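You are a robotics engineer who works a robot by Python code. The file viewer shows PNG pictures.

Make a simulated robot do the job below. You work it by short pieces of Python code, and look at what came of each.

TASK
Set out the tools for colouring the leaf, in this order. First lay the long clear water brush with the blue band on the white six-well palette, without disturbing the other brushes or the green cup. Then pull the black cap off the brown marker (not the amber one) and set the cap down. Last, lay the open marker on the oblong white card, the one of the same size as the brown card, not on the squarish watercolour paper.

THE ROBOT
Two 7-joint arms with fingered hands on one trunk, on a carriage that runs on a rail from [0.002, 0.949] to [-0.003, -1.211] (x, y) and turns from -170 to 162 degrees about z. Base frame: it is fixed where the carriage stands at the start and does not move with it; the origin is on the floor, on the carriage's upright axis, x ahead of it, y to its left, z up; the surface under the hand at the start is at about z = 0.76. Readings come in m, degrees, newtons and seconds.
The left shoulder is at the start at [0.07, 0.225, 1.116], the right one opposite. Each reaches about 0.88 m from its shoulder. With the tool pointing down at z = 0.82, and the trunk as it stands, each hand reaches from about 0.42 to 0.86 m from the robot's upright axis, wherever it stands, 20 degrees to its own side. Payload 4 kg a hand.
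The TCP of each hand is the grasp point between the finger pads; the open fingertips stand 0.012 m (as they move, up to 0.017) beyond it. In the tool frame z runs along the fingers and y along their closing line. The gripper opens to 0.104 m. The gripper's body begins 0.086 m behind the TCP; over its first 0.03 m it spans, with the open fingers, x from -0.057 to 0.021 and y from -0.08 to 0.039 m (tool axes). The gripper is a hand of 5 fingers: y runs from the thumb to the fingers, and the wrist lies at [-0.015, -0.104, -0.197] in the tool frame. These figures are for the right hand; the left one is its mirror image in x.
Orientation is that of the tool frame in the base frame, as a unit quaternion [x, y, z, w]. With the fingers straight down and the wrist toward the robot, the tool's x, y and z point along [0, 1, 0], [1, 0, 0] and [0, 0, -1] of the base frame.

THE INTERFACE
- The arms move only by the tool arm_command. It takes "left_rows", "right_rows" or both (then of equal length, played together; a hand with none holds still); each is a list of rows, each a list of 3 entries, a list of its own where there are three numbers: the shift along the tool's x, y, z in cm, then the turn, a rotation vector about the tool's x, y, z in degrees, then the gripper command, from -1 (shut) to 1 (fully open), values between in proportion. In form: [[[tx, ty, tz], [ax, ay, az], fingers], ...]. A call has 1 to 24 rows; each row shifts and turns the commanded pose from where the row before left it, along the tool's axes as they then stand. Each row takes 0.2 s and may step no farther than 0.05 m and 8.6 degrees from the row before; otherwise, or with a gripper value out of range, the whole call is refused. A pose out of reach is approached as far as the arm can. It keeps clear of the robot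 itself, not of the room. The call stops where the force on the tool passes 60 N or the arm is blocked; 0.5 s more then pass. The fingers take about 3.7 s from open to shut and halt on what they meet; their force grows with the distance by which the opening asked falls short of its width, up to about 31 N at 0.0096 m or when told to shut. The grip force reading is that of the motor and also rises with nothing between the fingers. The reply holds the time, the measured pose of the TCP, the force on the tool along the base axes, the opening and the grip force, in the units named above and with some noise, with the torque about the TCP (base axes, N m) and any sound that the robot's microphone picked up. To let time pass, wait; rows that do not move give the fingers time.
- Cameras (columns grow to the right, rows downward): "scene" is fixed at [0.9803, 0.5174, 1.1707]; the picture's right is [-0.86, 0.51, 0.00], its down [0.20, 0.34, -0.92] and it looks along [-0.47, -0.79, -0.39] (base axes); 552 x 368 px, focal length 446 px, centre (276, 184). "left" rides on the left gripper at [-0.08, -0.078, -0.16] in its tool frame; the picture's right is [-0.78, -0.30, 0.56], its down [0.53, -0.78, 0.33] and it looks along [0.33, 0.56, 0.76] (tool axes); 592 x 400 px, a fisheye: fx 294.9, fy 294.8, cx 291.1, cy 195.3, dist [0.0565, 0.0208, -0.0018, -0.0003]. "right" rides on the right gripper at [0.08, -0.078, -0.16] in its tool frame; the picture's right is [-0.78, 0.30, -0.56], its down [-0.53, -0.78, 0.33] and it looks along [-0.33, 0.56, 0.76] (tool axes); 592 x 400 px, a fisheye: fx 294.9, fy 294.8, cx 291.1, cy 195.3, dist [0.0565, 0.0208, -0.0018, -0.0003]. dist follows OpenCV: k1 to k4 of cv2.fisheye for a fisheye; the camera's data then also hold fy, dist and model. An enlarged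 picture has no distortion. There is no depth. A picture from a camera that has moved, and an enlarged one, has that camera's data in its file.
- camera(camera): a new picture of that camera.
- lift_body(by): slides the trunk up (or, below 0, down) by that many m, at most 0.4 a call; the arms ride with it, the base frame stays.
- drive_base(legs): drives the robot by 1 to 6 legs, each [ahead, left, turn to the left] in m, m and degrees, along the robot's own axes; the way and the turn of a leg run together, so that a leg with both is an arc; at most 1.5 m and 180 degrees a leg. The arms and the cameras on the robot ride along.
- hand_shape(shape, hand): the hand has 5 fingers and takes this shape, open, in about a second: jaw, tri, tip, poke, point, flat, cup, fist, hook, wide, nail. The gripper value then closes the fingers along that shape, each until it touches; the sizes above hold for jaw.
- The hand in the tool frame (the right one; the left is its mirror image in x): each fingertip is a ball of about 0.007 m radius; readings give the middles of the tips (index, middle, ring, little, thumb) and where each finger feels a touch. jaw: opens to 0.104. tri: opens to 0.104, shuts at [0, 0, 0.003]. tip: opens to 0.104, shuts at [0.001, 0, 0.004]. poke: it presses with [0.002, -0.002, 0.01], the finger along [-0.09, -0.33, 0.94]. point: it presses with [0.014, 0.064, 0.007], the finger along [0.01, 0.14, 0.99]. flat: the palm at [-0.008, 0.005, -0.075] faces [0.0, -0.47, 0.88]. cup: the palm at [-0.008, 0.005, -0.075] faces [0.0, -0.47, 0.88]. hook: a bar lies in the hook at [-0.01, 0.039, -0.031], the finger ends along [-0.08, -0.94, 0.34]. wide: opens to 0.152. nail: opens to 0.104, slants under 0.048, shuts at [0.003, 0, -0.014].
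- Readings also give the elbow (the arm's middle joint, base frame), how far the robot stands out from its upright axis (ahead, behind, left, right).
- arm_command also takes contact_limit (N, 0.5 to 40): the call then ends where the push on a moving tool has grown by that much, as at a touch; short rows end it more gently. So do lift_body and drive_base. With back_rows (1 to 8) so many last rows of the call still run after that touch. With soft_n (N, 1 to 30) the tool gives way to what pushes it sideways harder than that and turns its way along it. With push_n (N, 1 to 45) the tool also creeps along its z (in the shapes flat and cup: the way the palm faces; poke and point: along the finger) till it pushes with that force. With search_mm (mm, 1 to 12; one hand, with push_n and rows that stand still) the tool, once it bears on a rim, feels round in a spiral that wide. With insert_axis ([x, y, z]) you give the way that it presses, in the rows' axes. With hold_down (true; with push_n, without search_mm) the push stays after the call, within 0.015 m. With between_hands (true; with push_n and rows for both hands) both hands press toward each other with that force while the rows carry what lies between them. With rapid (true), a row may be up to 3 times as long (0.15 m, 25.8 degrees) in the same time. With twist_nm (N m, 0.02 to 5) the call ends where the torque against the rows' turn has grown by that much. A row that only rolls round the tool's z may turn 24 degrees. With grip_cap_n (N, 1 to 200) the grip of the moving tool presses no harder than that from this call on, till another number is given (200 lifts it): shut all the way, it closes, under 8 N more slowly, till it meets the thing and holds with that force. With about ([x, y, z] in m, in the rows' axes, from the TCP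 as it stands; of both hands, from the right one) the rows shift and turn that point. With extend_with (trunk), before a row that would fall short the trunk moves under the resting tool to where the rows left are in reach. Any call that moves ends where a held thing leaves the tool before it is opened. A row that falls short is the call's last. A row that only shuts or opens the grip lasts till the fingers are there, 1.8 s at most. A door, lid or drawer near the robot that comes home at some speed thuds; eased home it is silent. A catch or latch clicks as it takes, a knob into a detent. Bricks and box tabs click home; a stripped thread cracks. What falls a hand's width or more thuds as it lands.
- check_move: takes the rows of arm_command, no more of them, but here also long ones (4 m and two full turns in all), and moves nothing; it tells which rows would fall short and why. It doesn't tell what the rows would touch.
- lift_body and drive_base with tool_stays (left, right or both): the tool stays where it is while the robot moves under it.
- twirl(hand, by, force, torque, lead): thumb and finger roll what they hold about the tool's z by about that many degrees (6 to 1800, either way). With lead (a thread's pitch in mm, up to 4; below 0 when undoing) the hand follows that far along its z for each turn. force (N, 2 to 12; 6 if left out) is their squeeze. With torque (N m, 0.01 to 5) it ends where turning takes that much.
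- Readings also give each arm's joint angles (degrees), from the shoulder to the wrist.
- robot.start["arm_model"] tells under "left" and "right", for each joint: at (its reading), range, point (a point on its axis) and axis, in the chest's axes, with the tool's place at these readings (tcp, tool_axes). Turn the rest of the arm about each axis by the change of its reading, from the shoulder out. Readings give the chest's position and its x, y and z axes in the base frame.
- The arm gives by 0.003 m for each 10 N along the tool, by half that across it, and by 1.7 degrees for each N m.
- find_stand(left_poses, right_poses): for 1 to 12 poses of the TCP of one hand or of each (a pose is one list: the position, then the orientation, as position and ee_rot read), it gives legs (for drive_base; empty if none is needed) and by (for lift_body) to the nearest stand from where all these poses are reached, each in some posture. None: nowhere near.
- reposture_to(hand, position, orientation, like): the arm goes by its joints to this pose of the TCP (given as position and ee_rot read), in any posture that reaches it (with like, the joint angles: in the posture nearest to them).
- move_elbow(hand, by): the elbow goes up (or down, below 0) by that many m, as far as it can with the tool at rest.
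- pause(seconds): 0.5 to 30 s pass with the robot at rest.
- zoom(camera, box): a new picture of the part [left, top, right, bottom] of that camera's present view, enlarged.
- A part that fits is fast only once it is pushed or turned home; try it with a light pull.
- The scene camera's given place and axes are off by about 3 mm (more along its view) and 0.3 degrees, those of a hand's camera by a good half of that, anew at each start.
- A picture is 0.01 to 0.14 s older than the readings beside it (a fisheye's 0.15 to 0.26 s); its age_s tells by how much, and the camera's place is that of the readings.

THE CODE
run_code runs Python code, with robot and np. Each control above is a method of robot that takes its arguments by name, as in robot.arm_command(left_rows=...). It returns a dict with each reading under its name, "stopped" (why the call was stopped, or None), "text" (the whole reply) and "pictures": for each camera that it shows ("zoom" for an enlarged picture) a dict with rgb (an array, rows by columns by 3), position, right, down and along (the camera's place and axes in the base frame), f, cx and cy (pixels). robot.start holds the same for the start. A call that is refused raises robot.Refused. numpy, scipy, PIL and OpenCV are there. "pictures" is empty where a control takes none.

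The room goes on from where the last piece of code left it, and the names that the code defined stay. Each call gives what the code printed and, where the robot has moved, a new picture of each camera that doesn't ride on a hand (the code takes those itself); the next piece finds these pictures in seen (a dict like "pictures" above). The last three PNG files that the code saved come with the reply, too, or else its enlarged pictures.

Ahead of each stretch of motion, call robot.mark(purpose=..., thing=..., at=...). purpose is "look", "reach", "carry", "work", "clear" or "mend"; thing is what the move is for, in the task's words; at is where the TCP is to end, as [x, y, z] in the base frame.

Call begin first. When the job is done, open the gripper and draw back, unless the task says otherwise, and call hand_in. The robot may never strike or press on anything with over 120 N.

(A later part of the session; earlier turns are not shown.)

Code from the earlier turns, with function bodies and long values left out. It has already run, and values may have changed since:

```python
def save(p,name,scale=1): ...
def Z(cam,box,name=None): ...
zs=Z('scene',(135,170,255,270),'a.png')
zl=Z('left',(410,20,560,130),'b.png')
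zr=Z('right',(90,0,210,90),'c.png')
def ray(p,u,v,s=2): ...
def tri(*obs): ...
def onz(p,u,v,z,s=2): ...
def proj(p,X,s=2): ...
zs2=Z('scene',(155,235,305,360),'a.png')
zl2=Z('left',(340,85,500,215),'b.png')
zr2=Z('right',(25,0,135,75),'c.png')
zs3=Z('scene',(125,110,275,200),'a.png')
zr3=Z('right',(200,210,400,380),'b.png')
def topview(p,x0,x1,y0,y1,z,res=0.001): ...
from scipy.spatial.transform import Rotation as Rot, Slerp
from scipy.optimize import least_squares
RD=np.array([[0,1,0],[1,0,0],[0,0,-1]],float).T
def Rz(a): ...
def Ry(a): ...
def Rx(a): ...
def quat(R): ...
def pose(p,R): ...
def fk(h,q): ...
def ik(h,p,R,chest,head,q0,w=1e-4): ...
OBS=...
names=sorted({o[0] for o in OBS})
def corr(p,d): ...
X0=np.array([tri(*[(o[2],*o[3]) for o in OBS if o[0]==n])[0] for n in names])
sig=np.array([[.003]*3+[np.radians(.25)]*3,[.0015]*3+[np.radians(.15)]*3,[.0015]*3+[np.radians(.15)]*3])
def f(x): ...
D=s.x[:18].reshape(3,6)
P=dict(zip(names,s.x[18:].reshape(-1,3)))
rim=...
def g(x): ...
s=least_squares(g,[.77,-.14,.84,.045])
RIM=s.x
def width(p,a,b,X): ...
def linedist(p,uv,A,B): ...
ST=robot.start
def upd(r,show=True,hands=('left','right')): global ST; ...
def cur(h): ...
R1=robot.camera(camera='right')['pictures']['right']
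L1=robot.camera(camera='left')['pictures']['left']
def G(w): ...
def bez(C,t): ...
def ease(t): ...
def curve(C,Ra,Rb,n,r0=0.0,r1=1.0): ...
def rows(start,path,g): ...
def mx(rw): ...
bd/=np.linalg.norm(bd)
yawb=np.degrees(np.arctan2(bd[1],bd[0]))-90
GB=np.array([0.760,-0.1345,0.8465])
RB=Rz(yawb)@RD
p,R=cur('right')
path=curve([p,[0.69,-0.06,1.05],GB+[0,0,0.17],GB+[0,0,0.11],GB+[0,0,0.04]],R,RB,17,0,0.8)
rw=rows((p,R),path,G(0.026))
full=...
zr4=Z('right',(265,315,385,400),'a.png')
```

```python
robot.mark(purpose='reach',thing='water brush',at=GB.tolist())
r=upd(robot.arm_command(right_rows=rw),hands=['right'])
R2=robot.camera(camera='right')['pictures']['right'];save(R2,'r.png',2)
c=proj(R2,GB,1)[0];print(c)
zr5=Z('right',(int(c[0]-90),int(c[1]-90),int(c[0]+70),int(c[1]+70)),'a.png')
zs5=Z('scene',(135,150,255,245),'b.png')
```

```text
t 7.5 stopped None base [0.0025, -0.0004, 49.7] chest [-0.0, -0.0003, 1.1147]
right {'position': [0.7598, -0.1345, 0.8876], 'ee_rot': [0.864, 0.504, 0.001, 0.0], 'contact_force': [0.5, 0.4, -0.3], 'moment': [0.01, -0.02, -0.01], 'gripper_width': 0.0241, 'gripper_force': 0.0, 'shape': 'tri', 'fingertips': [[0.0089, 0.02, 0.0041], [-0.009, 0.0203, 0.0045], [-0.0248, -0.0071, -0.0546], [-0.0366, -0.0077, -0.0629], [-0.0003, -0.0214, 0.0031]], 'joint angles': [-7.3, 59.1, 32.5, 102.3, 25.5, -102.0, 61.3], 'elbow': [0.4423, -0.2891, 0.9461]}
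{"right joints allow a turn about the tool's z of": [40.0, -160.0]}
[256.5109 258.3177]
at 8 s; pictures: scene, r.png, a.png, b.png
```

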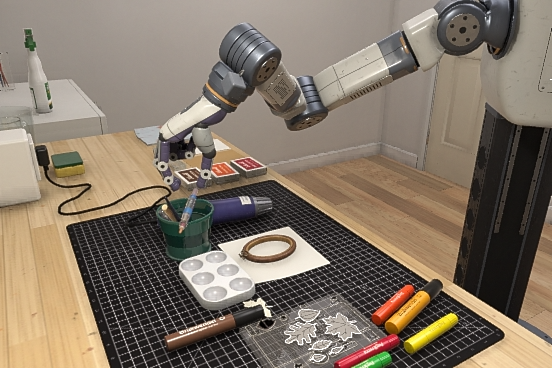

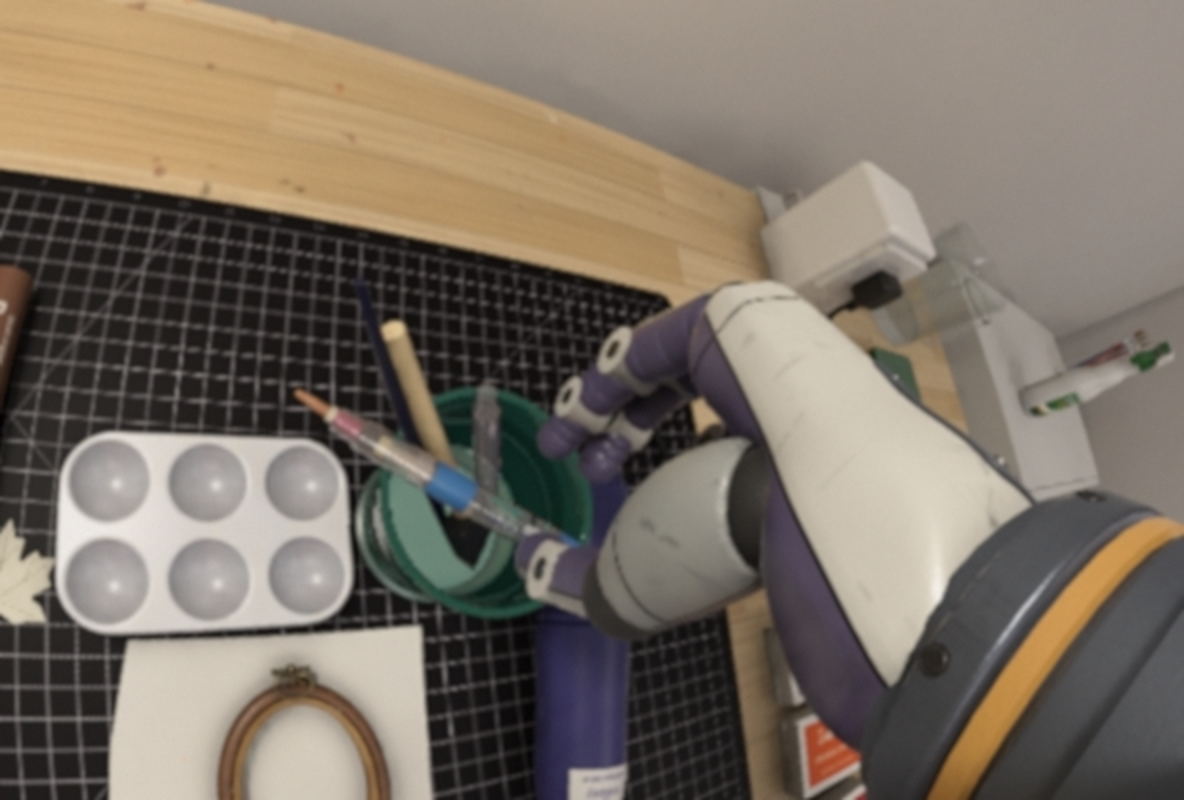

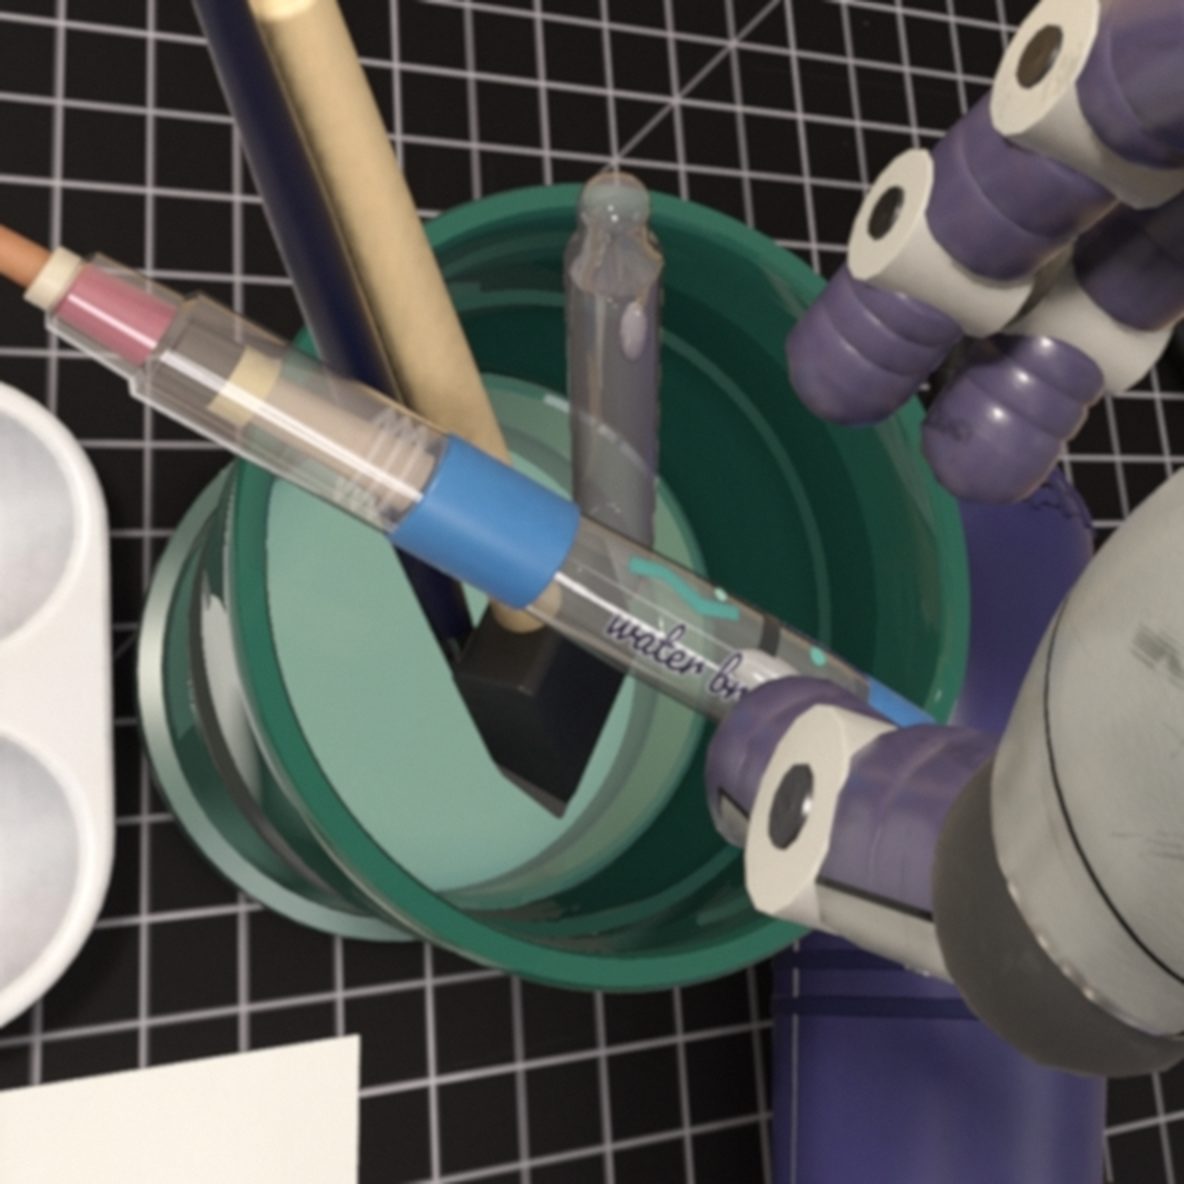

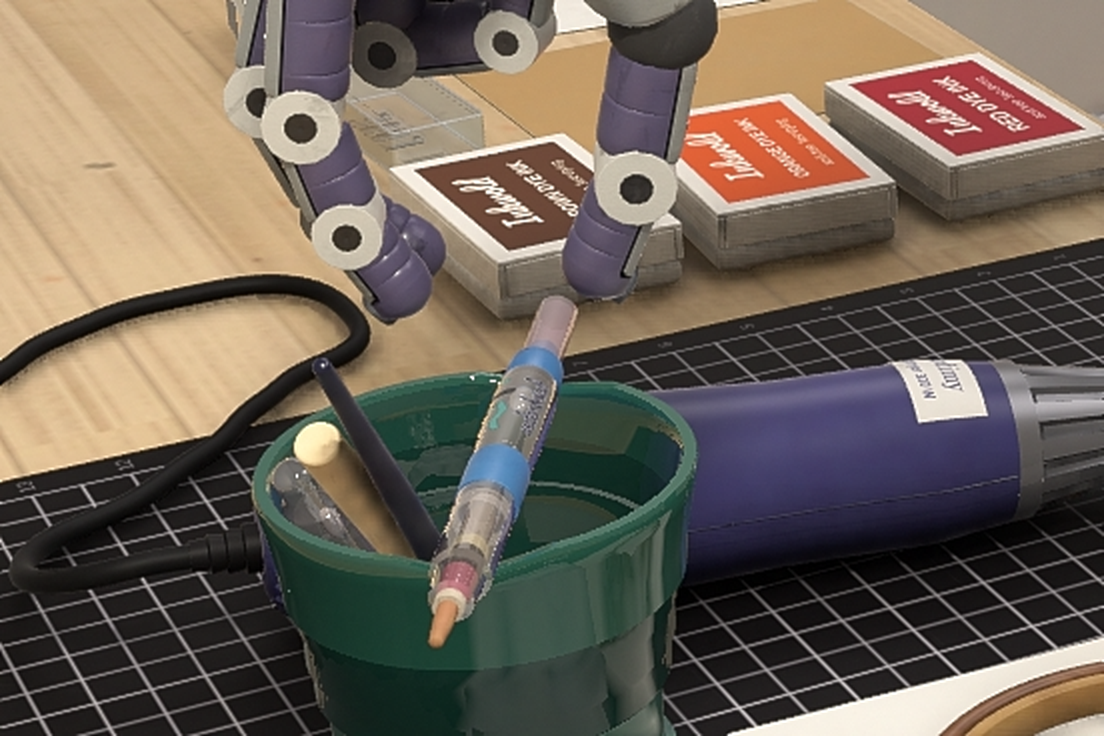

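```python
def tips(h):
    p,R=cur(h);return np.array(ST[h+'_fingertips'])@R.T+p
T5=tips('right');print(T5)
print('scene raw',proj(zs5,T5[[0,1,4]]).round(0).tolist(),'corr',proj(corr(zs5,D[0]),T5[[0,1,4]]).round(0).tolist())
print('hand',proj(zr5,T5[[0,1,4]]).round(0).tolist())
print('band1 pred',proj(zr5,P['band1']),proj(zr4,P['band1']),'paper',proj(zr5,P['papercorner']),proj(zr4,P['papercorner']))
sc=corr(zs5,D[0])
print('index',tri((sc,399,285),(zr5,850,362)),'thumb',tri((sc,596,263),(zr5,785,765)),'mid',tri((sc,415,247),(zr5,985,440)))
print('band1',tri((sc,497,473),(zr5,484,522)),tri((zr4,556,746),(zr5,484,522),(zr,530,485)))
print('paper',tri((zr4,69,884),(zr5,360,1035),(zr,413,911)))
print('pip bubble',tri((zr4,661,816),(zr5,634,331),(zr,711,583)),'top',tri((zr4,755,742),(zr5,615,195),(zr,708,467)))
```

```text
[[ 0.7816 -0.1366  0.8835]
 [ 0.773  -0.1523  0.8831]
 [ 0.7413 -0.1526  0.9421]
 [ 0.735  -0.1626  0.9504]
 [ 0.741  -0.1242  0.8845]]
scene raw [[408.0, 291.0], [422.0, 260.0], [611.0, 268.0]] corr [[399.0, 281.0], [414.0, 250.0], [604.0, 258.0]]
hand [[866.0, 350.0], [998.0, 434.0], [809.0, 764.0]]
band1 pred [[501.5621 515.0472]] [[561.3924 729.5195]] paper [[ 373.3615 1029.6483]] [[ 68.0963 870.8452]]
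index (array([ 0.7812, -0.1358,  0.8825]), array([0.7805, 0.7805])) thumb (array([ 0.7422, -0.1228,  0.8838]), array([1.1783, 1.1783])) mid (array([ 0.7727, -0.1504,  0.884 ]), array([0.6562, 0.6562]))
band1 (array([ 0.7722, -0.1093,  0.848 ]), array([0.8938, 0.8938])) (array([ 0.7709, -0.1108,  0.8478]), array([2.0639, 1.8998, 0.9003]))
paper (array([ 0.7184, -0.1236,  0.7643]), array([1.7626, 1.7881, 0.3169]))
pip bubble (array([ 0.7983, -0.1382,  0.8325]), array([1.7611, 1.81  , 0.3894])) top (array([ 0.8091, -0.128 ,  0.8506]), array([1.8706, 1.8621, 0.4367]))
at 8 s; pictures: none, as the robot has not moved
```

```python
GB=np.array([0.7579,-0.1360,0.8485])
p,R=cur('right')
robot.mark(purpose='reach',thing='water brush',at=GB.tolist())
path=curve([p,GB+[0,0,0.015],GB],R,RB,5)
path+= [path[-1]]*3
r=upd(robot.arm_command(right_rows=rows((p,R),path,[G(0.026)]*6+[-1,-1]),grip_cap_n=6),hands=['right'])
zr6=Z('right',(180,150,340,310),'a.png')
zs6=Z('scene',(135,165,255,250),'b.png')
```

```text
t 10.6 stopped None base [0.0025, -0.0004, 49.7] chest [-0.0, -0.0003, 1.1147]
right {'position': [0.7575, -0.1344, 0.8463], 'ee_rot': [0.864, 0.504, 0.001, 0.0], 'contact_force': [0.2, 0.2, 0.2], 'mean force': [0.26, -0.13, 0.22], 'moment': [0.0, 0.0, -0.03], 'gripper_width': 0.0079, 'gripper_force': 6.0, 'shape': 'tri', 'fingertips': [[0.0084, 0.0097, 0.0039], [-0.0093, 0.0103, 0.0042], [-0.0262, -0.0068, -0.0607], [-0.0364, -0.0079, -0.0668], [0.0002, -0.0141, 0.0034]], 'touch': [[0.0083, 0.0037, 0.0035], [-0.0096, 0.0062, 0.0024], None, None, [0.0004, -0.0078, 0.0026]], 'joint angles': [-9.6, 55.3, 31.4, 101.7, 22.5, -97.7, 62.0], 'elbow': [0.4264, -0.2851, 0.9298]}
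{"right joints allow a turn about the tool's z of": [30.0, -170.0]}
at 11 s; pictures: scene, a.png, b.png
```

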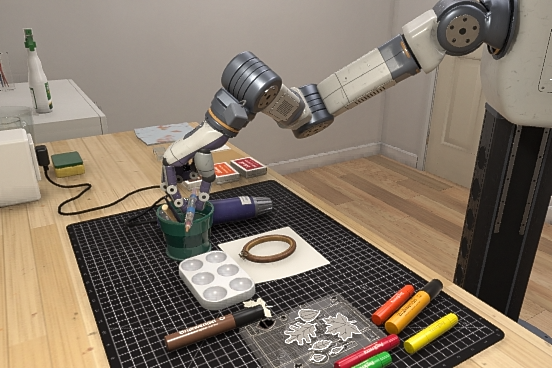

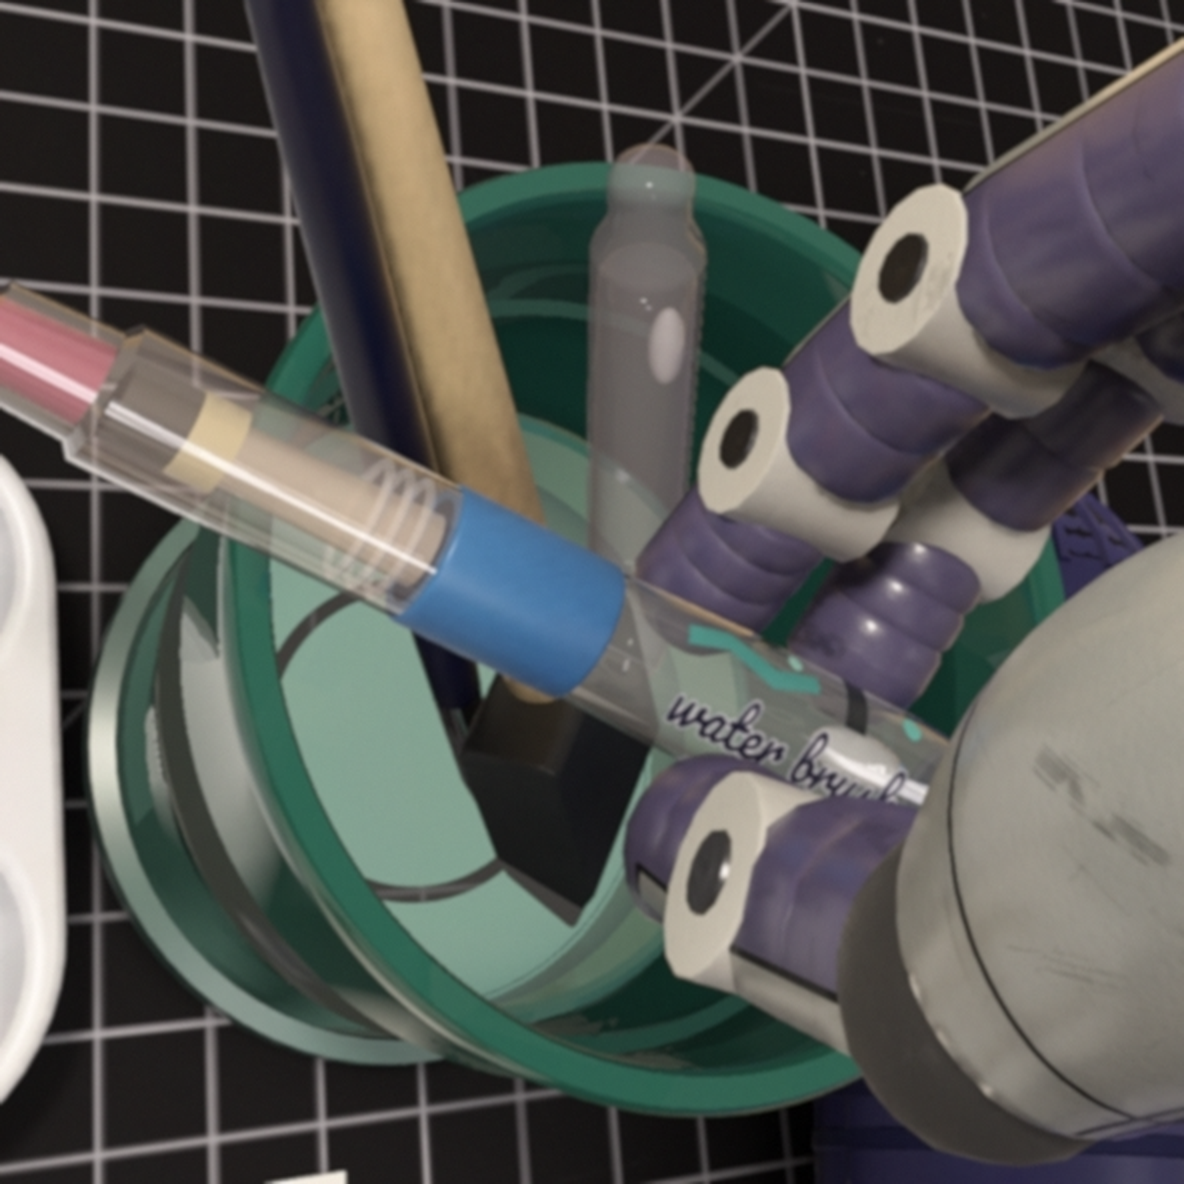

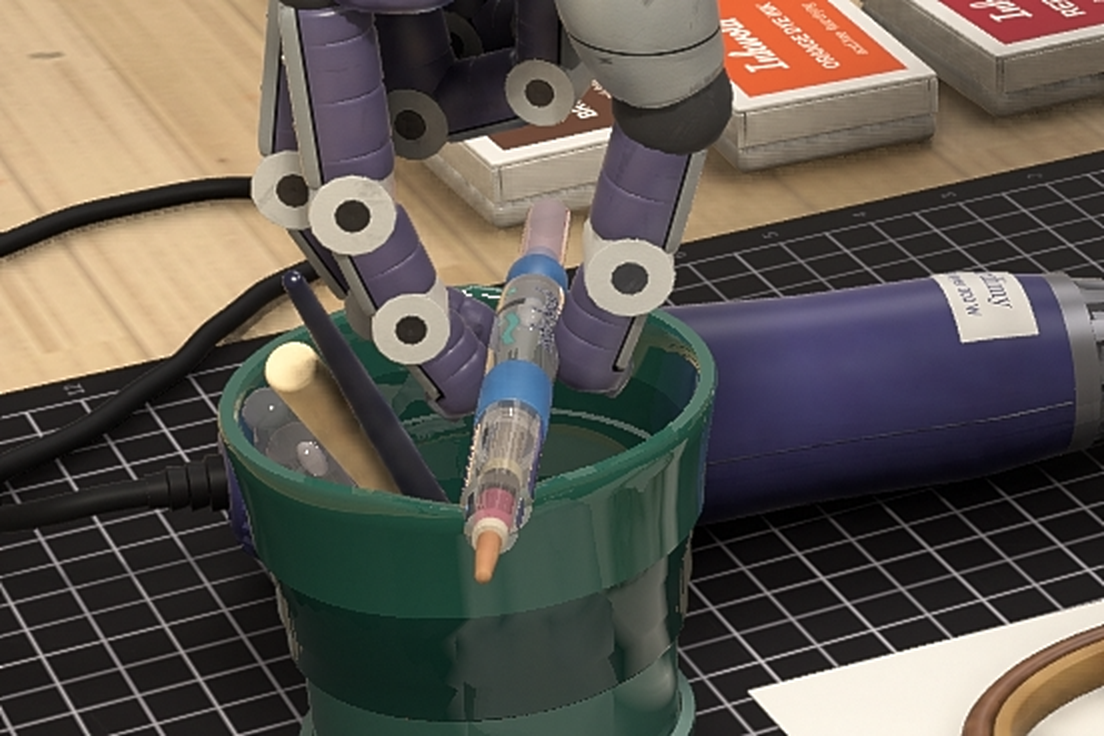

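```python
def seg(a,b,r,n=12): return [(np.array(a)*(1-t)+np.array(b)*t,r) for t in np.linspace(0,1,n)]
HAND=[]
for x in (0.012,-0.009): HAND+=seg([x*0.75,0.012,0.004],[x,0.033,-0.04],.009)+seg([x,0.033,-0.04],[x,0.027,-0.09],.012)
for x in (-0.028,-0.046): HAND+=seg([x,0.025,-0.09],[x,0.028,-0.045],.012)+seg([x,0.028,-0.045],[x*.9,-0.008,-0.05],.01)
for x in (0.006,-0.017,-0.04): HAND+=seg([x,0.02,-0.095],[x*0.6-0.006,-0.06,-0.135],.018)
HAND+=seg([0,-0.014,0.003],[0,-0.032,-0.05],.011)+seg([0,-0.032,-0.05],[0,-0.04,-0.11],.021)+seg([-0.015,-0.07,-0.15],[-0.015,-0.104,-0.197],.04)+seg([-0.015,-0.104,-0.197],[-0.015,-0.104,-0.2],.06,2)+[(np.array([0.08,-0.078,-0.16]),0.025)]
BR=seg([0.095,-0.005,0.0015],[-0.067,0,0.0015],.0065,25)
OB={'navy':seg(P['navy'],[0.788,-0.106,0.838],.004,20),'wood':seg(P['wood'],[0.795,-0.112,0.835],.005,20),'pip':seg(P['clear'],[0.79,-0.14,0.82],.007),
 'cup':[(np.array([RIM[0]+.046*np.cos(a),RIM[1]+.046*np.sin(a),z]),.003) for a in np.linspace(0,6.28,50) for z in (0.836,0.81,0.78)]}
def clear(model,p,R,ob):
    A=np.array([m[0] for m in model])@R.T+p;ra=np.array([m[1] for m in model]);B=np.array([m[0] for m in ob]);rb=np.array([m[1] for m in ob])
    return (np.linalg.norm(A[:,None]-B[None],axis=2)-ra[:,None]-rb[None]).min()*1000
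CMD={'right':(np.array([0.7578,-0.1352,0.8470]),RB)}
PP=np.array([0.7660,-0.0040,0.7868]);RP=Rz(44)@RD
p,R=CMD['right']
path=curve([p,p+[0,0,0.05],[0.72,-0.125,0.92],[0.69,-0.02,0.90],[0.755,0.005,0.87],PP+[0,0,0.02]],R,RP,20,0.15,0.85)
for q,Q in path+[(PP,RP)]: print(q.round(3),{k:(round(clear(HAND,q,Q,o)),round(clear(BR,q,Q,o))) for k,o in OB.items()})
rw=rows((p,R),path,-1);print(mx(rw));print(robot.check_move(right_rows=rw)['text'])
```

```text
[ 0.758 -0.135  0.854] {'navy': (21, 7), 'wood': (20, 15), 'pip': (16, 30), 'cup': (12, 7)}
[ 0.756 -0.135  0.862] {'navy': (24, 9), 'wood': (25, 17), 'pip': (21, 34), 'cup': (16, 15)}
[ 0.754 -0.133  0.87 ] {'navy': (29, 13), 'wood': (31, 21), 'pip': (28, 40), 'cup': (22, 23)}
[ 0.751 -0.131  0.878] {'navy': (34, 22), 'wood': (37, 30), 'pip': (35, 49), 'cup': (28, 31)}
[ 0.746 -0.126  0.886] {'navy': (39, 33), 'wood': (42, 41), 'pip': (44, 59), 'cup': (33, 39)}
[ 0.741 -0.119  0.892] {'navy': (43, 46), 'wood': (48, 55), 'pip': (53, 69), 'cup': (39, 45)}
[ 0.736 -0.11   0.896] {'navy': (47, 59), 'wood': (53, 67), 'pip': (62, 78), 'cup': (44, 49)}
[ 0.731 -0.098  0.898] {'navy': (52, 68), 'wood': (59, 76), 'pip': (69, 83), 'cup': (47, 51)}
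[ 0.727 -0.085  0.899] {'navy': (55, 72), 'wood': (63, 79), 'pip': (77, 83), 'cup': (47, 52)}
[ 0.725 -0.07   0.897] {'navy': (55, 69), 'wood': (65, 75), 'pip': (84, 76), 'cup': (48, 50)}
[ 0.725 -0.055  0.892] {'navy': (53, 60), 'wood': (64, 65), 'pip': (87, 68), 'cup': (51, 45)}
[ 0.727 -0.041  0.886] {'navy': (44, 46), 'wood': (55, 52), 'pip': (87, 61), 'cup': (55, 39)}
[ 0.731 -0.029  0.878] {'navy': (33, 32), 'wood': (48, 39), 'pip': (89, 56), 'cup': (60, 31)}
[ 0.737 -0.019  0.869] {'navy': (26, 22), 'wood': (44, 30), 'pip': (91, 55), 'cup': (63, 24)}
[ 0.743 -0.011  0.859] {'navy': (26, 20), 'wood': (43, 27), 'pip': (93, 56), 'cup': (63, 23)}
[ 0.75  -0.006  0.848] {'navy': (28, 27), 'wood': (45, 30), 'pip': (89, 60), 'cup': (62, 26)}
[ 0.756 -0.003  0.837] {'navy': (31, 36), 'wood': (42, 38), 'pip': (85, 65), 'cup': (58, 33)}
[ 0.761 -0.003  0.826] {'navy': (30, 44), 'wood': (39, 44), 'pip': (81, 68), 'cup': (51, 37)}
[ 0.764 -0.003  0.816] {'navy': (25, 51), 'wood': (39, 50), 'pip': (78, 71), 'cup': (46, 37)}
[ 0.766 -0.004  0.807] {'navy': (21, 56), 'wood': (39, 55), 'pip': (75, 74), 'cup': (41, 37)}
[ 0.766 -0.004  0.787] {'navy': (22, 69), 'wood': (34, 68), 'pip': (76, 83), 'cup': (37, 37)}
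(np.float64(1.5480840950990753), np.float64(6.539090186159872))
every row is in reach
right fingertips at the last pose, as now bent (base frame): [[0.767, 0.007, 0.803], [0.78, -0.005, 0.803], [0.779, -0.029, 0.868], [0.786, -0.037, 0.874], [0.756, -0.016, 0.805]]
at 11 s; pictures: scene
```

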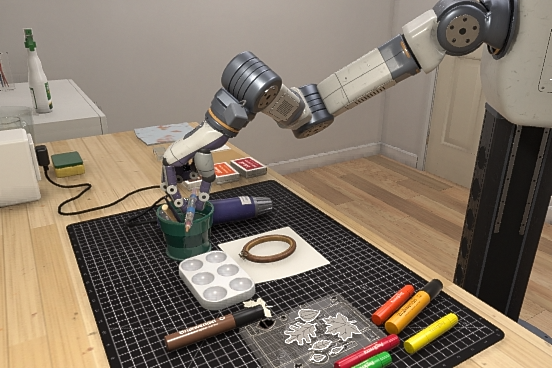

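```python
def go(h,path,g,show=True,**kw):
    r=robot.arm_command(**{h+'_rows':rows(CMD[h],path,g)},**kw);upd(r,show,[h])
    CMD[h]=(np.array(path[-1][0]),path[-1][1]) if r['stopped'] is None else cur(h)
    print('err mm',(cur(h)[0]-CMD[h][0])*1000);return r
robot.mark(purpose='carry',thing='water brush',at=PP.tolist())
r=go('right',path,-1)
R3=robot.camera(camera='right')['pictures']['right'];save(R3,'r.png',2)
zs7=Z('scene',(150,190,310,330),'b.png')
```

```text
t 15.3 stopped None base [0.0025, -0.0004, 49.7] chest [0.0002, -0.0005, 1.1153]
right {'position': [0.7644, -0.0061, 0.8082], 'ee_rot': [0.392, 0.92, -0.001, -0.002], 'contact_force': [0.4, -0.2, 0.1], 'moment': [0.0, -0.03, 0.0], 'gripper_width': 0.009, 'gripper_force': 5.7, 'shape': 'tri', 'fingertips': [[0.0084, 0.0097, 0.0039], [-0.0093, 0.0103, 0.0042], [-0.0251, -0.0052, -0.0644], [-0.0368, -0.0051, -0.0702], [0.0001, -0.0135, 0.0032]], 'touch': [[0.008, 0.0043, 0.0043], [-0.0089, 0.0059, 0.0028], None, None, [0.0011, -0.0081, 0.0031]], 'joint angles': [-3.4, 58.6, 19.6, 89.8, 60.6, -66.5, -4.8], 'elbow': [0.4456, -0.274, 0.9449]}
{"right joints allow a turn about the tool's z of": [100.0, -110.0]}
err mm [-1.6 -2.1  1.4]
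at 15 s; pictures: scene, r.png, b.png
```

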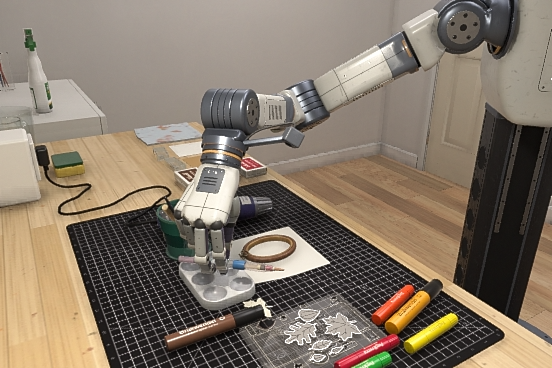

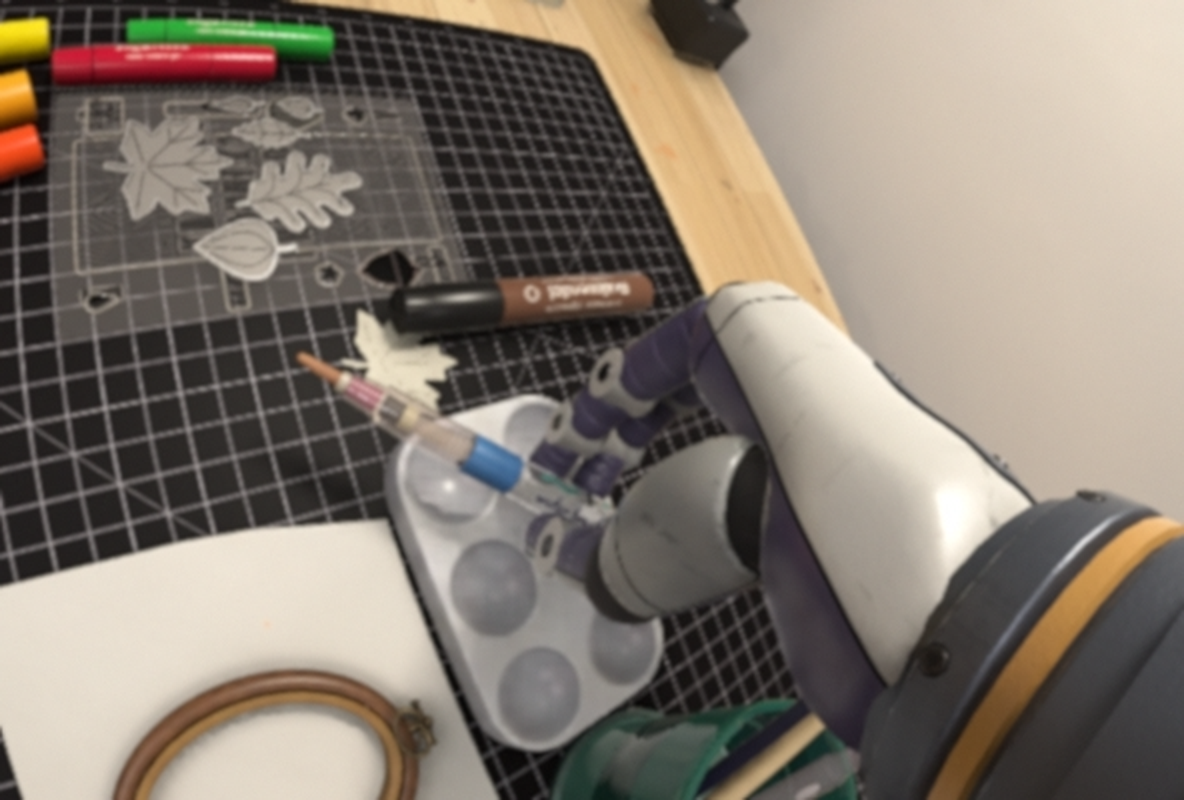

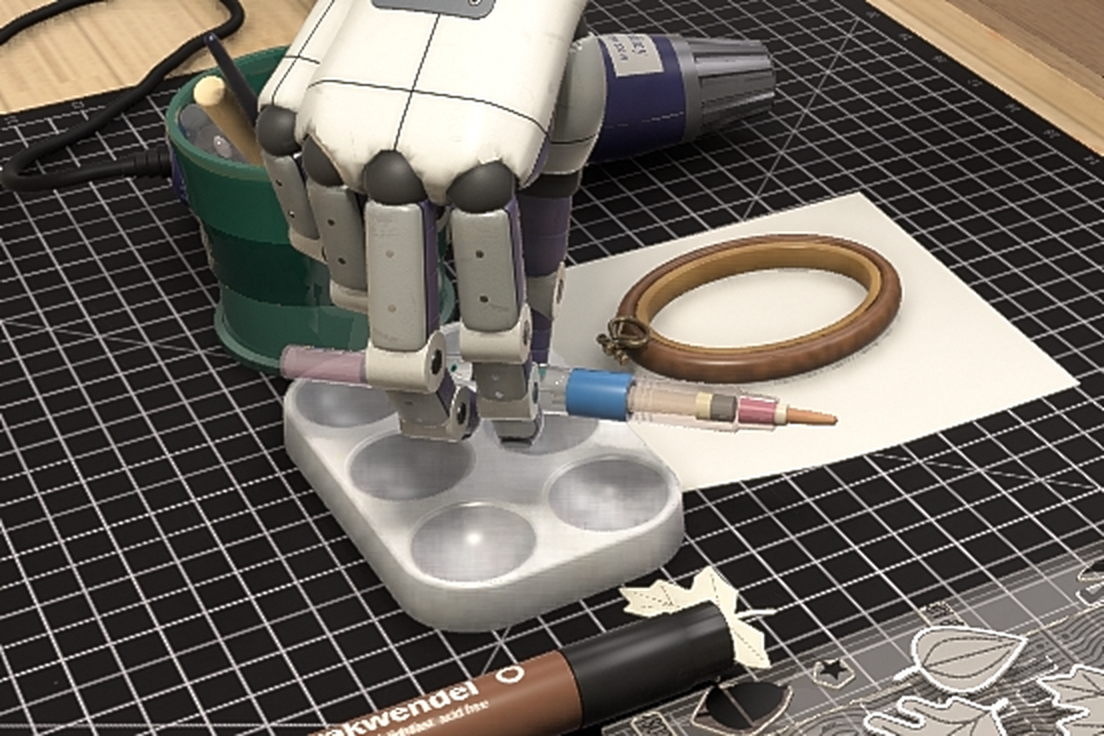

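```python
print('tip',tri((corr(zs7,D[0]),837,420),(R3,299,357)),'band',tri((corr(zs7,D[0]),600,394),(R3,492,463)))
zr8=Z('right',(180,95,340,215),'a.png')
p,R=CMD['right']
PP=np.array([0.7685,-0.0050,0.7868])
path=[(PP+[0,0,dz],RP) for dz in (0.015,0.010,0.006,0.003,0.0015,0,-0.001,-0.002,-0.003,-0.004)]
r=go('right',path,-1,contact_limit=2.0)
zs8=Z('scene',(160,230,290,320),'b.png')
```

```text
tip (array([0.6941, 0.0576, 0.8066]), array([0.0564, 0.0564])) band (array([0.7435, 0.0126, 0.806 ]), array([0.2082, 0.2082]))
t 17.2 stopped stopped in row 7 (right hand): the force on the tool changed by as much as was asked; the commanded pose now lies on the row's line, as far along as the tool got base [0.0025, -0.0004, 49.7] chest [0.0001, -0.0005, 1.1153]
right {'position': [0.7686, -0.0066, 0.7898], 'ee_rot': [0.392, 0.92, -0.001, -0.001], 'contact_force': [0.0, -0.6, 0.9], 'moment': [0.01, -0.01, -0.01], 'gripper_width': 0.0091, 'gripper_force': 5.6, 'shape': 'tri', 'fingertips': [[0.0095, 0.0086, 0.0039], [-0.0093, 0.0103, 0.0042], [-0.0253, -0.0039, -0.0668], [-0.0368, -0.0051, -0.0702], [0.0004, -0.0128, 0.002]], 'touch': [[0.0091, 0.0054, 0.0058], [-0.008, 0.0051, 0.003], None, None, [0.0012, -0.0069, 0.0014]], 'joint angles': [-2.9, 57.4, 18.1, 87.6, 60.1, -64.4, -6.4], 'elbow': [0.4438, -0.2709, 0.9378]}
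{"right joints allow a turn about the tool's z of": [190.0, -100.0], 'stopped in row 7 (right hand)': "the force on the tool changed by as much as was asked; the commanded pose now lies on the row's line, as far along as the tool got"}
err mm [0. 0. 0.]
at 17 s; pictures: scene, a.png, b.png
```

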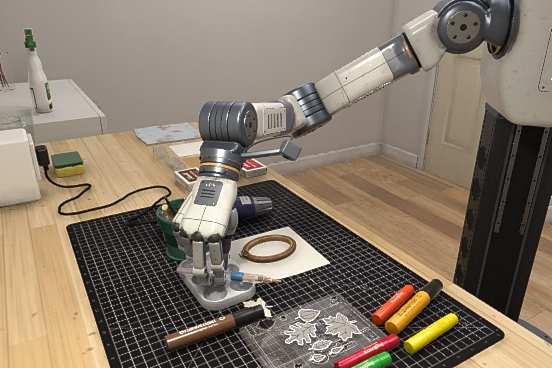

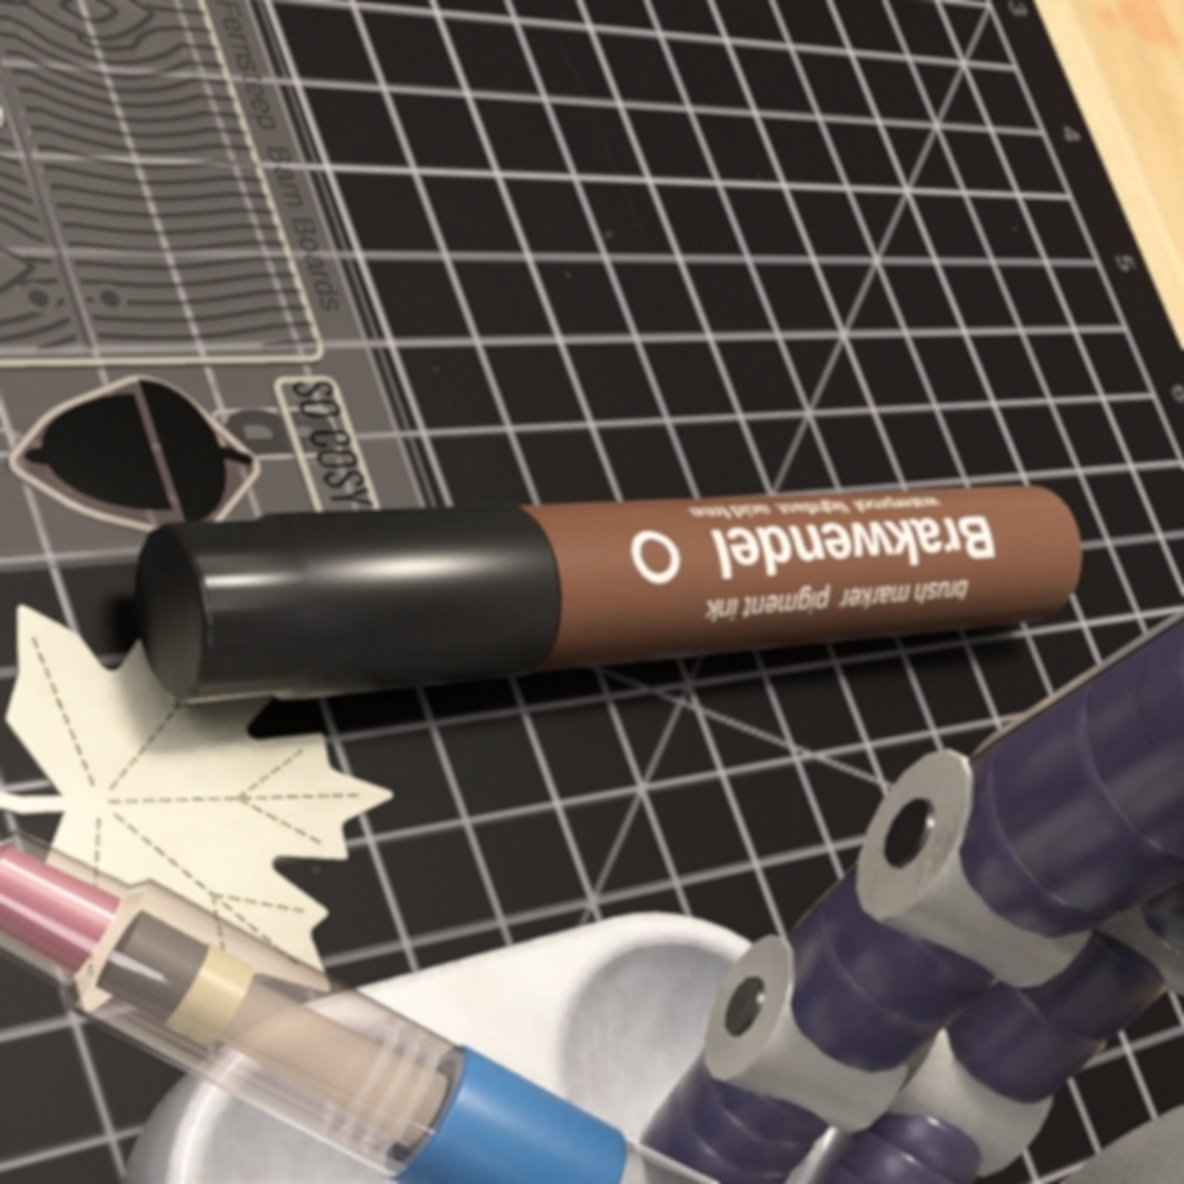

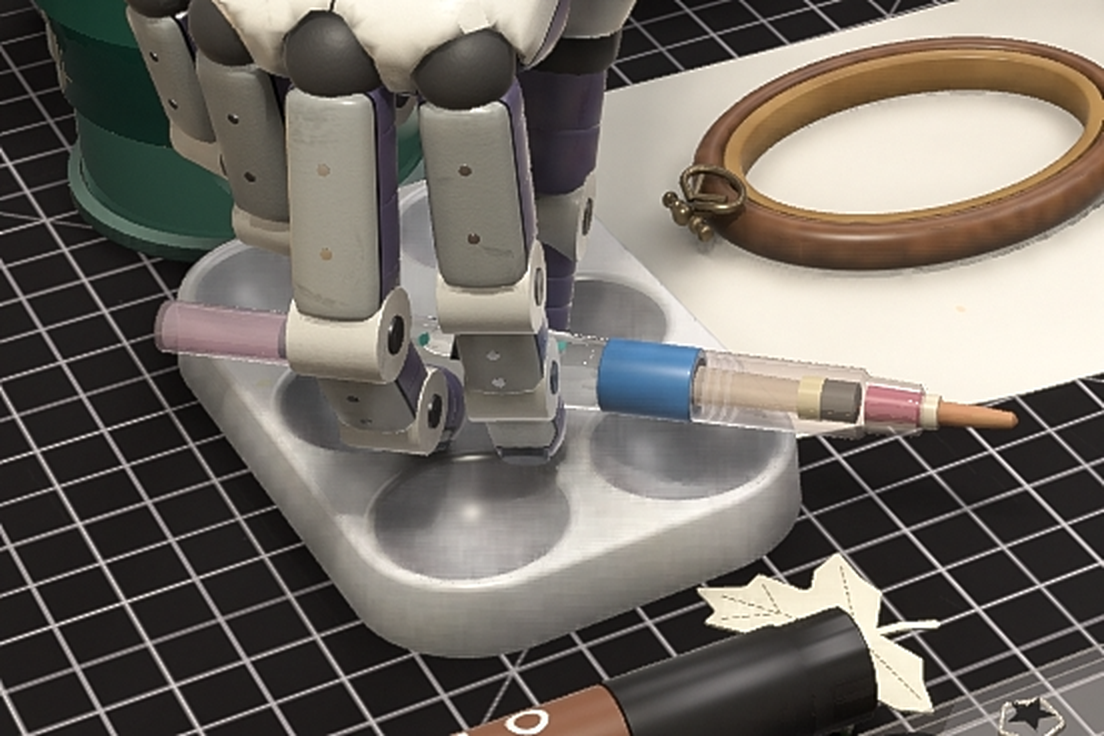

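```python
p,R=CMD['right'];CMD['right']=(p,RP)
robot.mark(purpose='clear',thing='water brush',at=(p+[0,0,0.03]).tolist())
r=go('right',[(p,RP)]*4,[G(0.015),G(0.015),G(0.021),G(0.021)])
zs8=Z('scene',(160,230,290,320),'b.png')
zr9=Z('right',(150,150,340,340),'a.png')
# marker axis from both cameras' silhouettes
sc2=corr(zs2,D[0])
def plane(p,a1,a2,b1,b2):
    o=np.array(p['position']);n1=np.cross(ray(p,*a1)[1],ray(p,*a2)[1]);n2=np.cross(ray(p,*b1)[1],ray(p,*b2)[1]);n=n1/np.linalg.norm(n1)+n2/np.linalg.norm(n2);n/=np.linalg.norm(n);return n,n@o
pl=[plane(sc2,(175,595),(558,464),(195,689),(584,548)),plane(zr8,(520,506),(1035,486),(540,669),(1048,617))]
for x in (0.79,0.83,0.87):
    A=np.array([pl[0][0],pl[1][0],[1,0,0]]);print(np.linalg.solve(A,[pl[0][1],pl[1][1],x]))
print('O',tri((sc2,504,490),(zr8,656,557)),P['O'])
```

```text
t 19.2 stopped None base [0.0025, -0.0004, 49.7] chest [0.0002, -0.0005, 1.1153]
right {'position': [0.7697, -0.0063, 0.7891], 'ee_rot': [0.392, 0.92, -0.001, -0.001], 'contact_force': [0.3, 0.5, 0.0], 'mean force': [0.0, -0.14, 0.41], 'moment': [0.02, 0.0, -0.04], 'gripper_width': 0.0215, 'gripper_force': 0.0, 'shape': 'tri', 'fingertips': [[0.0078, 0.0173, 0.0039], [-0.0094, 0.0168, 0.004], [-0.025, -0.0072, -0.0573], [-0.0368, -0.0073, -0.0634], [-0.0001, -0.0176, 0.0021]], 'joint angles': [-2.8, 57.4, 18.0, 87.5, 60.2, -64.4, -6.5], 'elbow': [0.4438, -0.2709, 0.9378]}
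{"right joints allow a turn about the tool's z of": [190.0, -100.0]}
err mm [ 1.1  0.3 -0.7]
[0.79   0.0802 0.7716]
[0.83   0.0787 0.7714]
[0.87   0.0772 0.7712]
O (array([0.802 , 0.0784, 0.7814]), array([0.3944, 0.3944])) [0.8017 0.0791 0.7814]
at 19 s; pictures: scene, b.png, a.png
```

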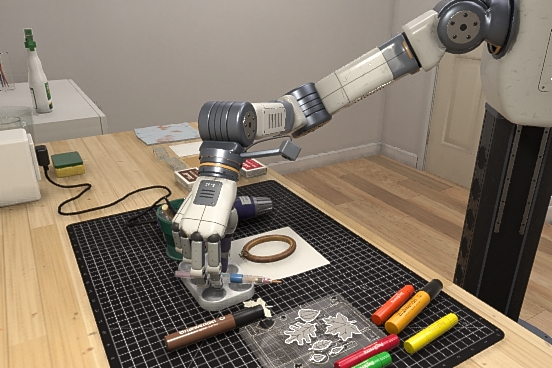

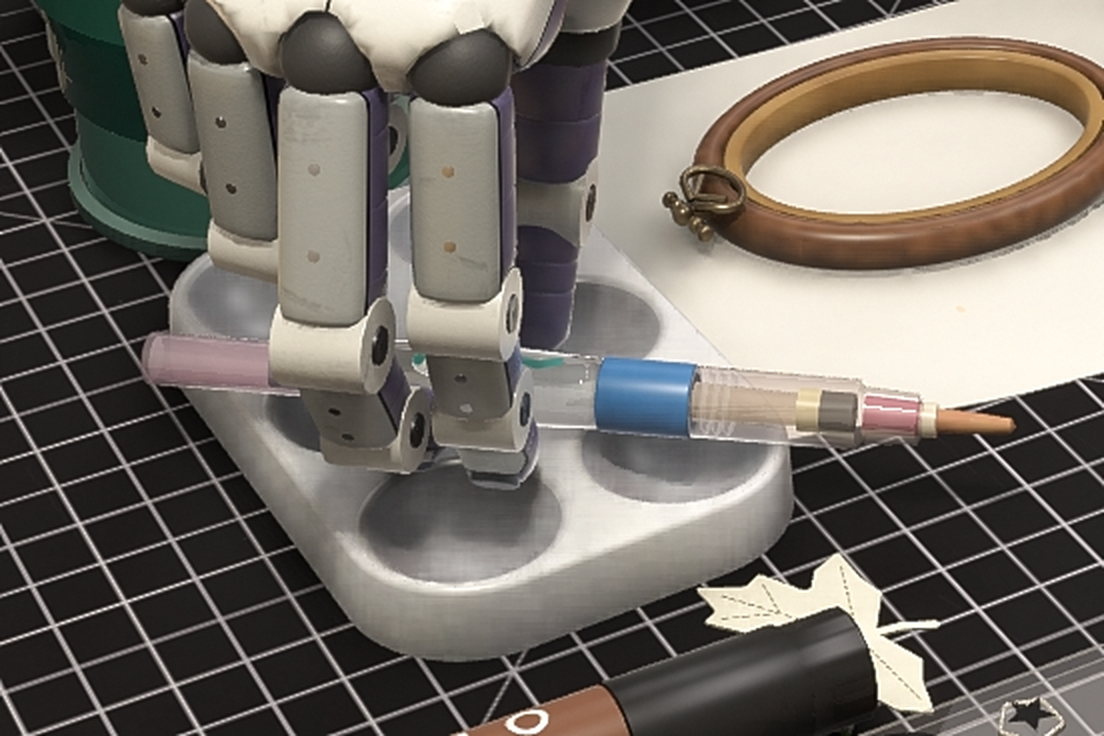

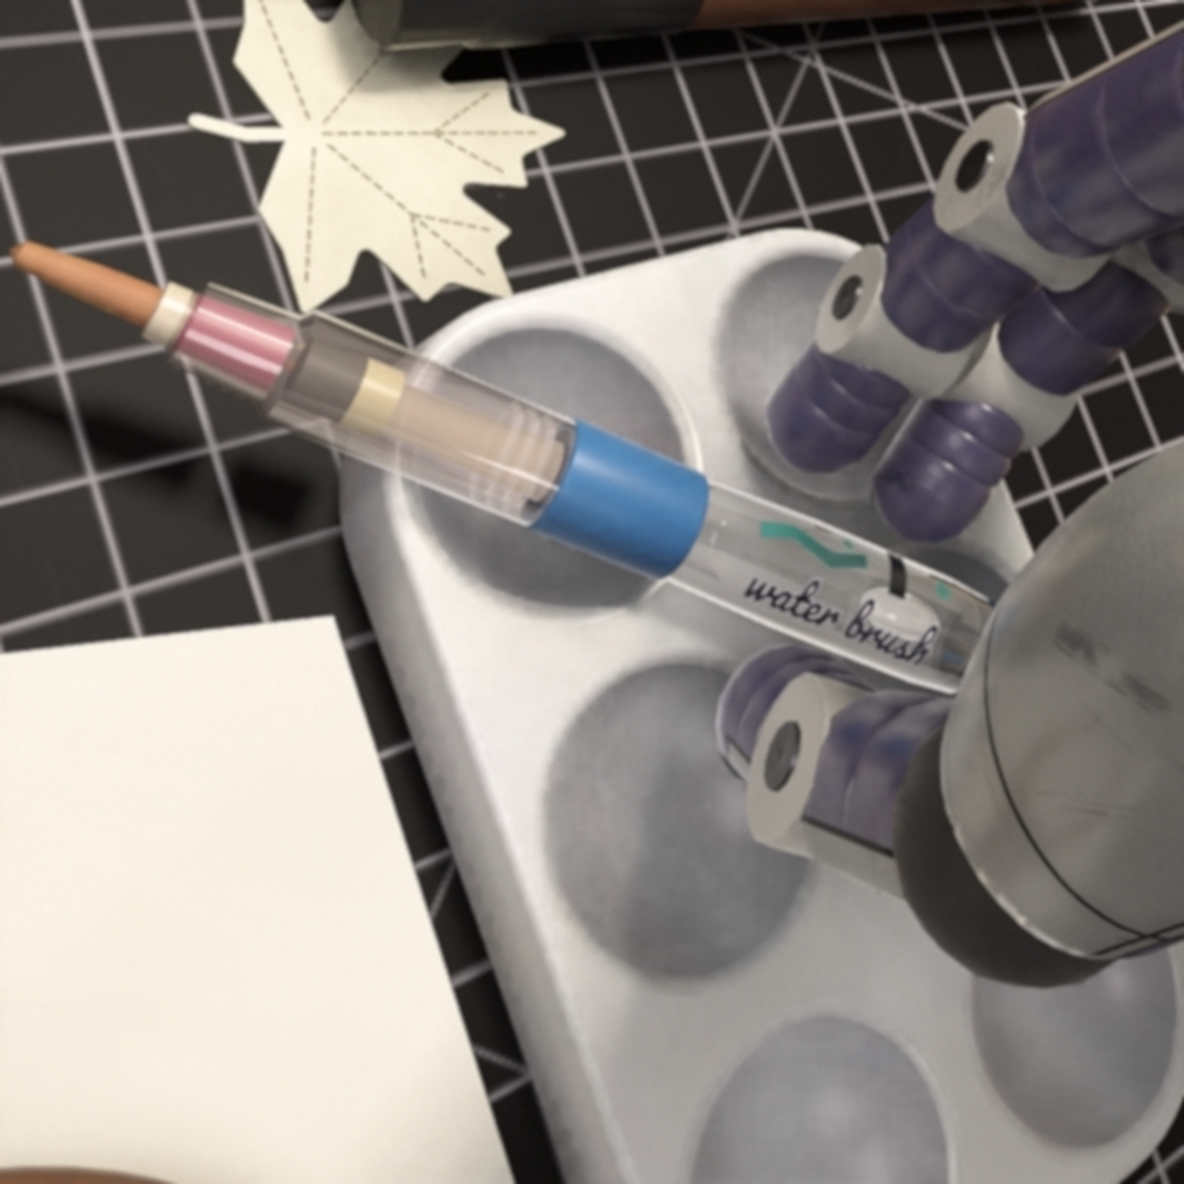

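```python
GM=np.array([0.829,0.0787,0.7762]);RM=Rz(87.8)@RD
CMD['right']=(np.array([0.7692,-0.0064,0.7894]),RP)
p,R=CMD['right']
path=curve([p,p+[0,0,0.04],p+[-0.003,0.003,0.07],[0.785,0.08,0.86],GM+[0,0,0.06],GM+[0,0,0.02]],R,RM,14,0.25,0.9)
for q,Q in path+[(GM,RM)]: print(q.round(3),{k:round(clear(HAND,q,Q,o)) for k,o in OB.items()})
gs=[G(0.021)]*3+[G(0.036)]*11
rw=rows((p,R),path,gs);print(mx(rw));print(robot.check_move(right_rows=rw)['text'])
```

```text
[ 0.769 -0.006  0.798] {'navy': 17, 'wood': 35, 'pip': 72, 'cup': 37}
[ 0.769 -0.005  0.808] {'navy': 18, 'wood': 36, 'pip': 73, 'cup': 41}
[ 0.769 -0.003  0.819] {'navy': 24, 'wood': 35, 'pip': 77, 'cup': 49}
[0.771 0.003 0.83 ] {'navy': 30, 'wood': 39, 'pip': 85, 'cup': 58}
[0.773 0.012 0.838] {'navy': 34, 'wood': 47, 'pip': 97, 'cup': 68}
[0.778 0.024 0.844] {'navy': 44, 'wood': 61, 'pip': 113, 'cup': 80}
[0.784 0.037 0.847] {'navy': 59, 'wood': 77, 'pip': 124, 'cup': 91}
[0.793 0.051 0.846] {'navy': 68, 'wood': 85, 'pip': 133, 'cup': 101}
[0.802 0.063 0.841] {'navy': 64, 'wood': 90, 'pip': 139, 'cup': 110}
[0.812 0.071 0.834] {'navy': 59, 'wood': 87, 'pip': 138, 'cup': 115}
[0.82  0.076 0.825] {'navy': 55, 'wood': 83, 'pip': 132, 'cup': 119}
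[0.825 0.078 0.814] {'navy': 51, 'wood': 79, 'pip': 126, 'cup': 120}
[0.828 0.079 0.804] {'navy': 44, 'wood': 71, 'pip': 119, 'cup': 120}
[0.829 0.079 0.796] {'navy': 36, 'wood': 64, 'pip': 112, 'cup': 115}
[0.829 0.079 0.776] {'navy': 19, 'wood': 46, 'pip': 96, 'cup': 97}
(np.float64(1.619544270455816), np.float64(5.966642824631002))
every row is in reach
right fingertips at the last pose, as now bent (base frame): [[0.821, 0.096, 0.792], [0.838, 0.095, 0.792], [0.854, 0.07, 0.853], [0.866, 0.07, 0.859], [0.828, 0.06, 0.794]]
at 19 s; pictures: scene
```

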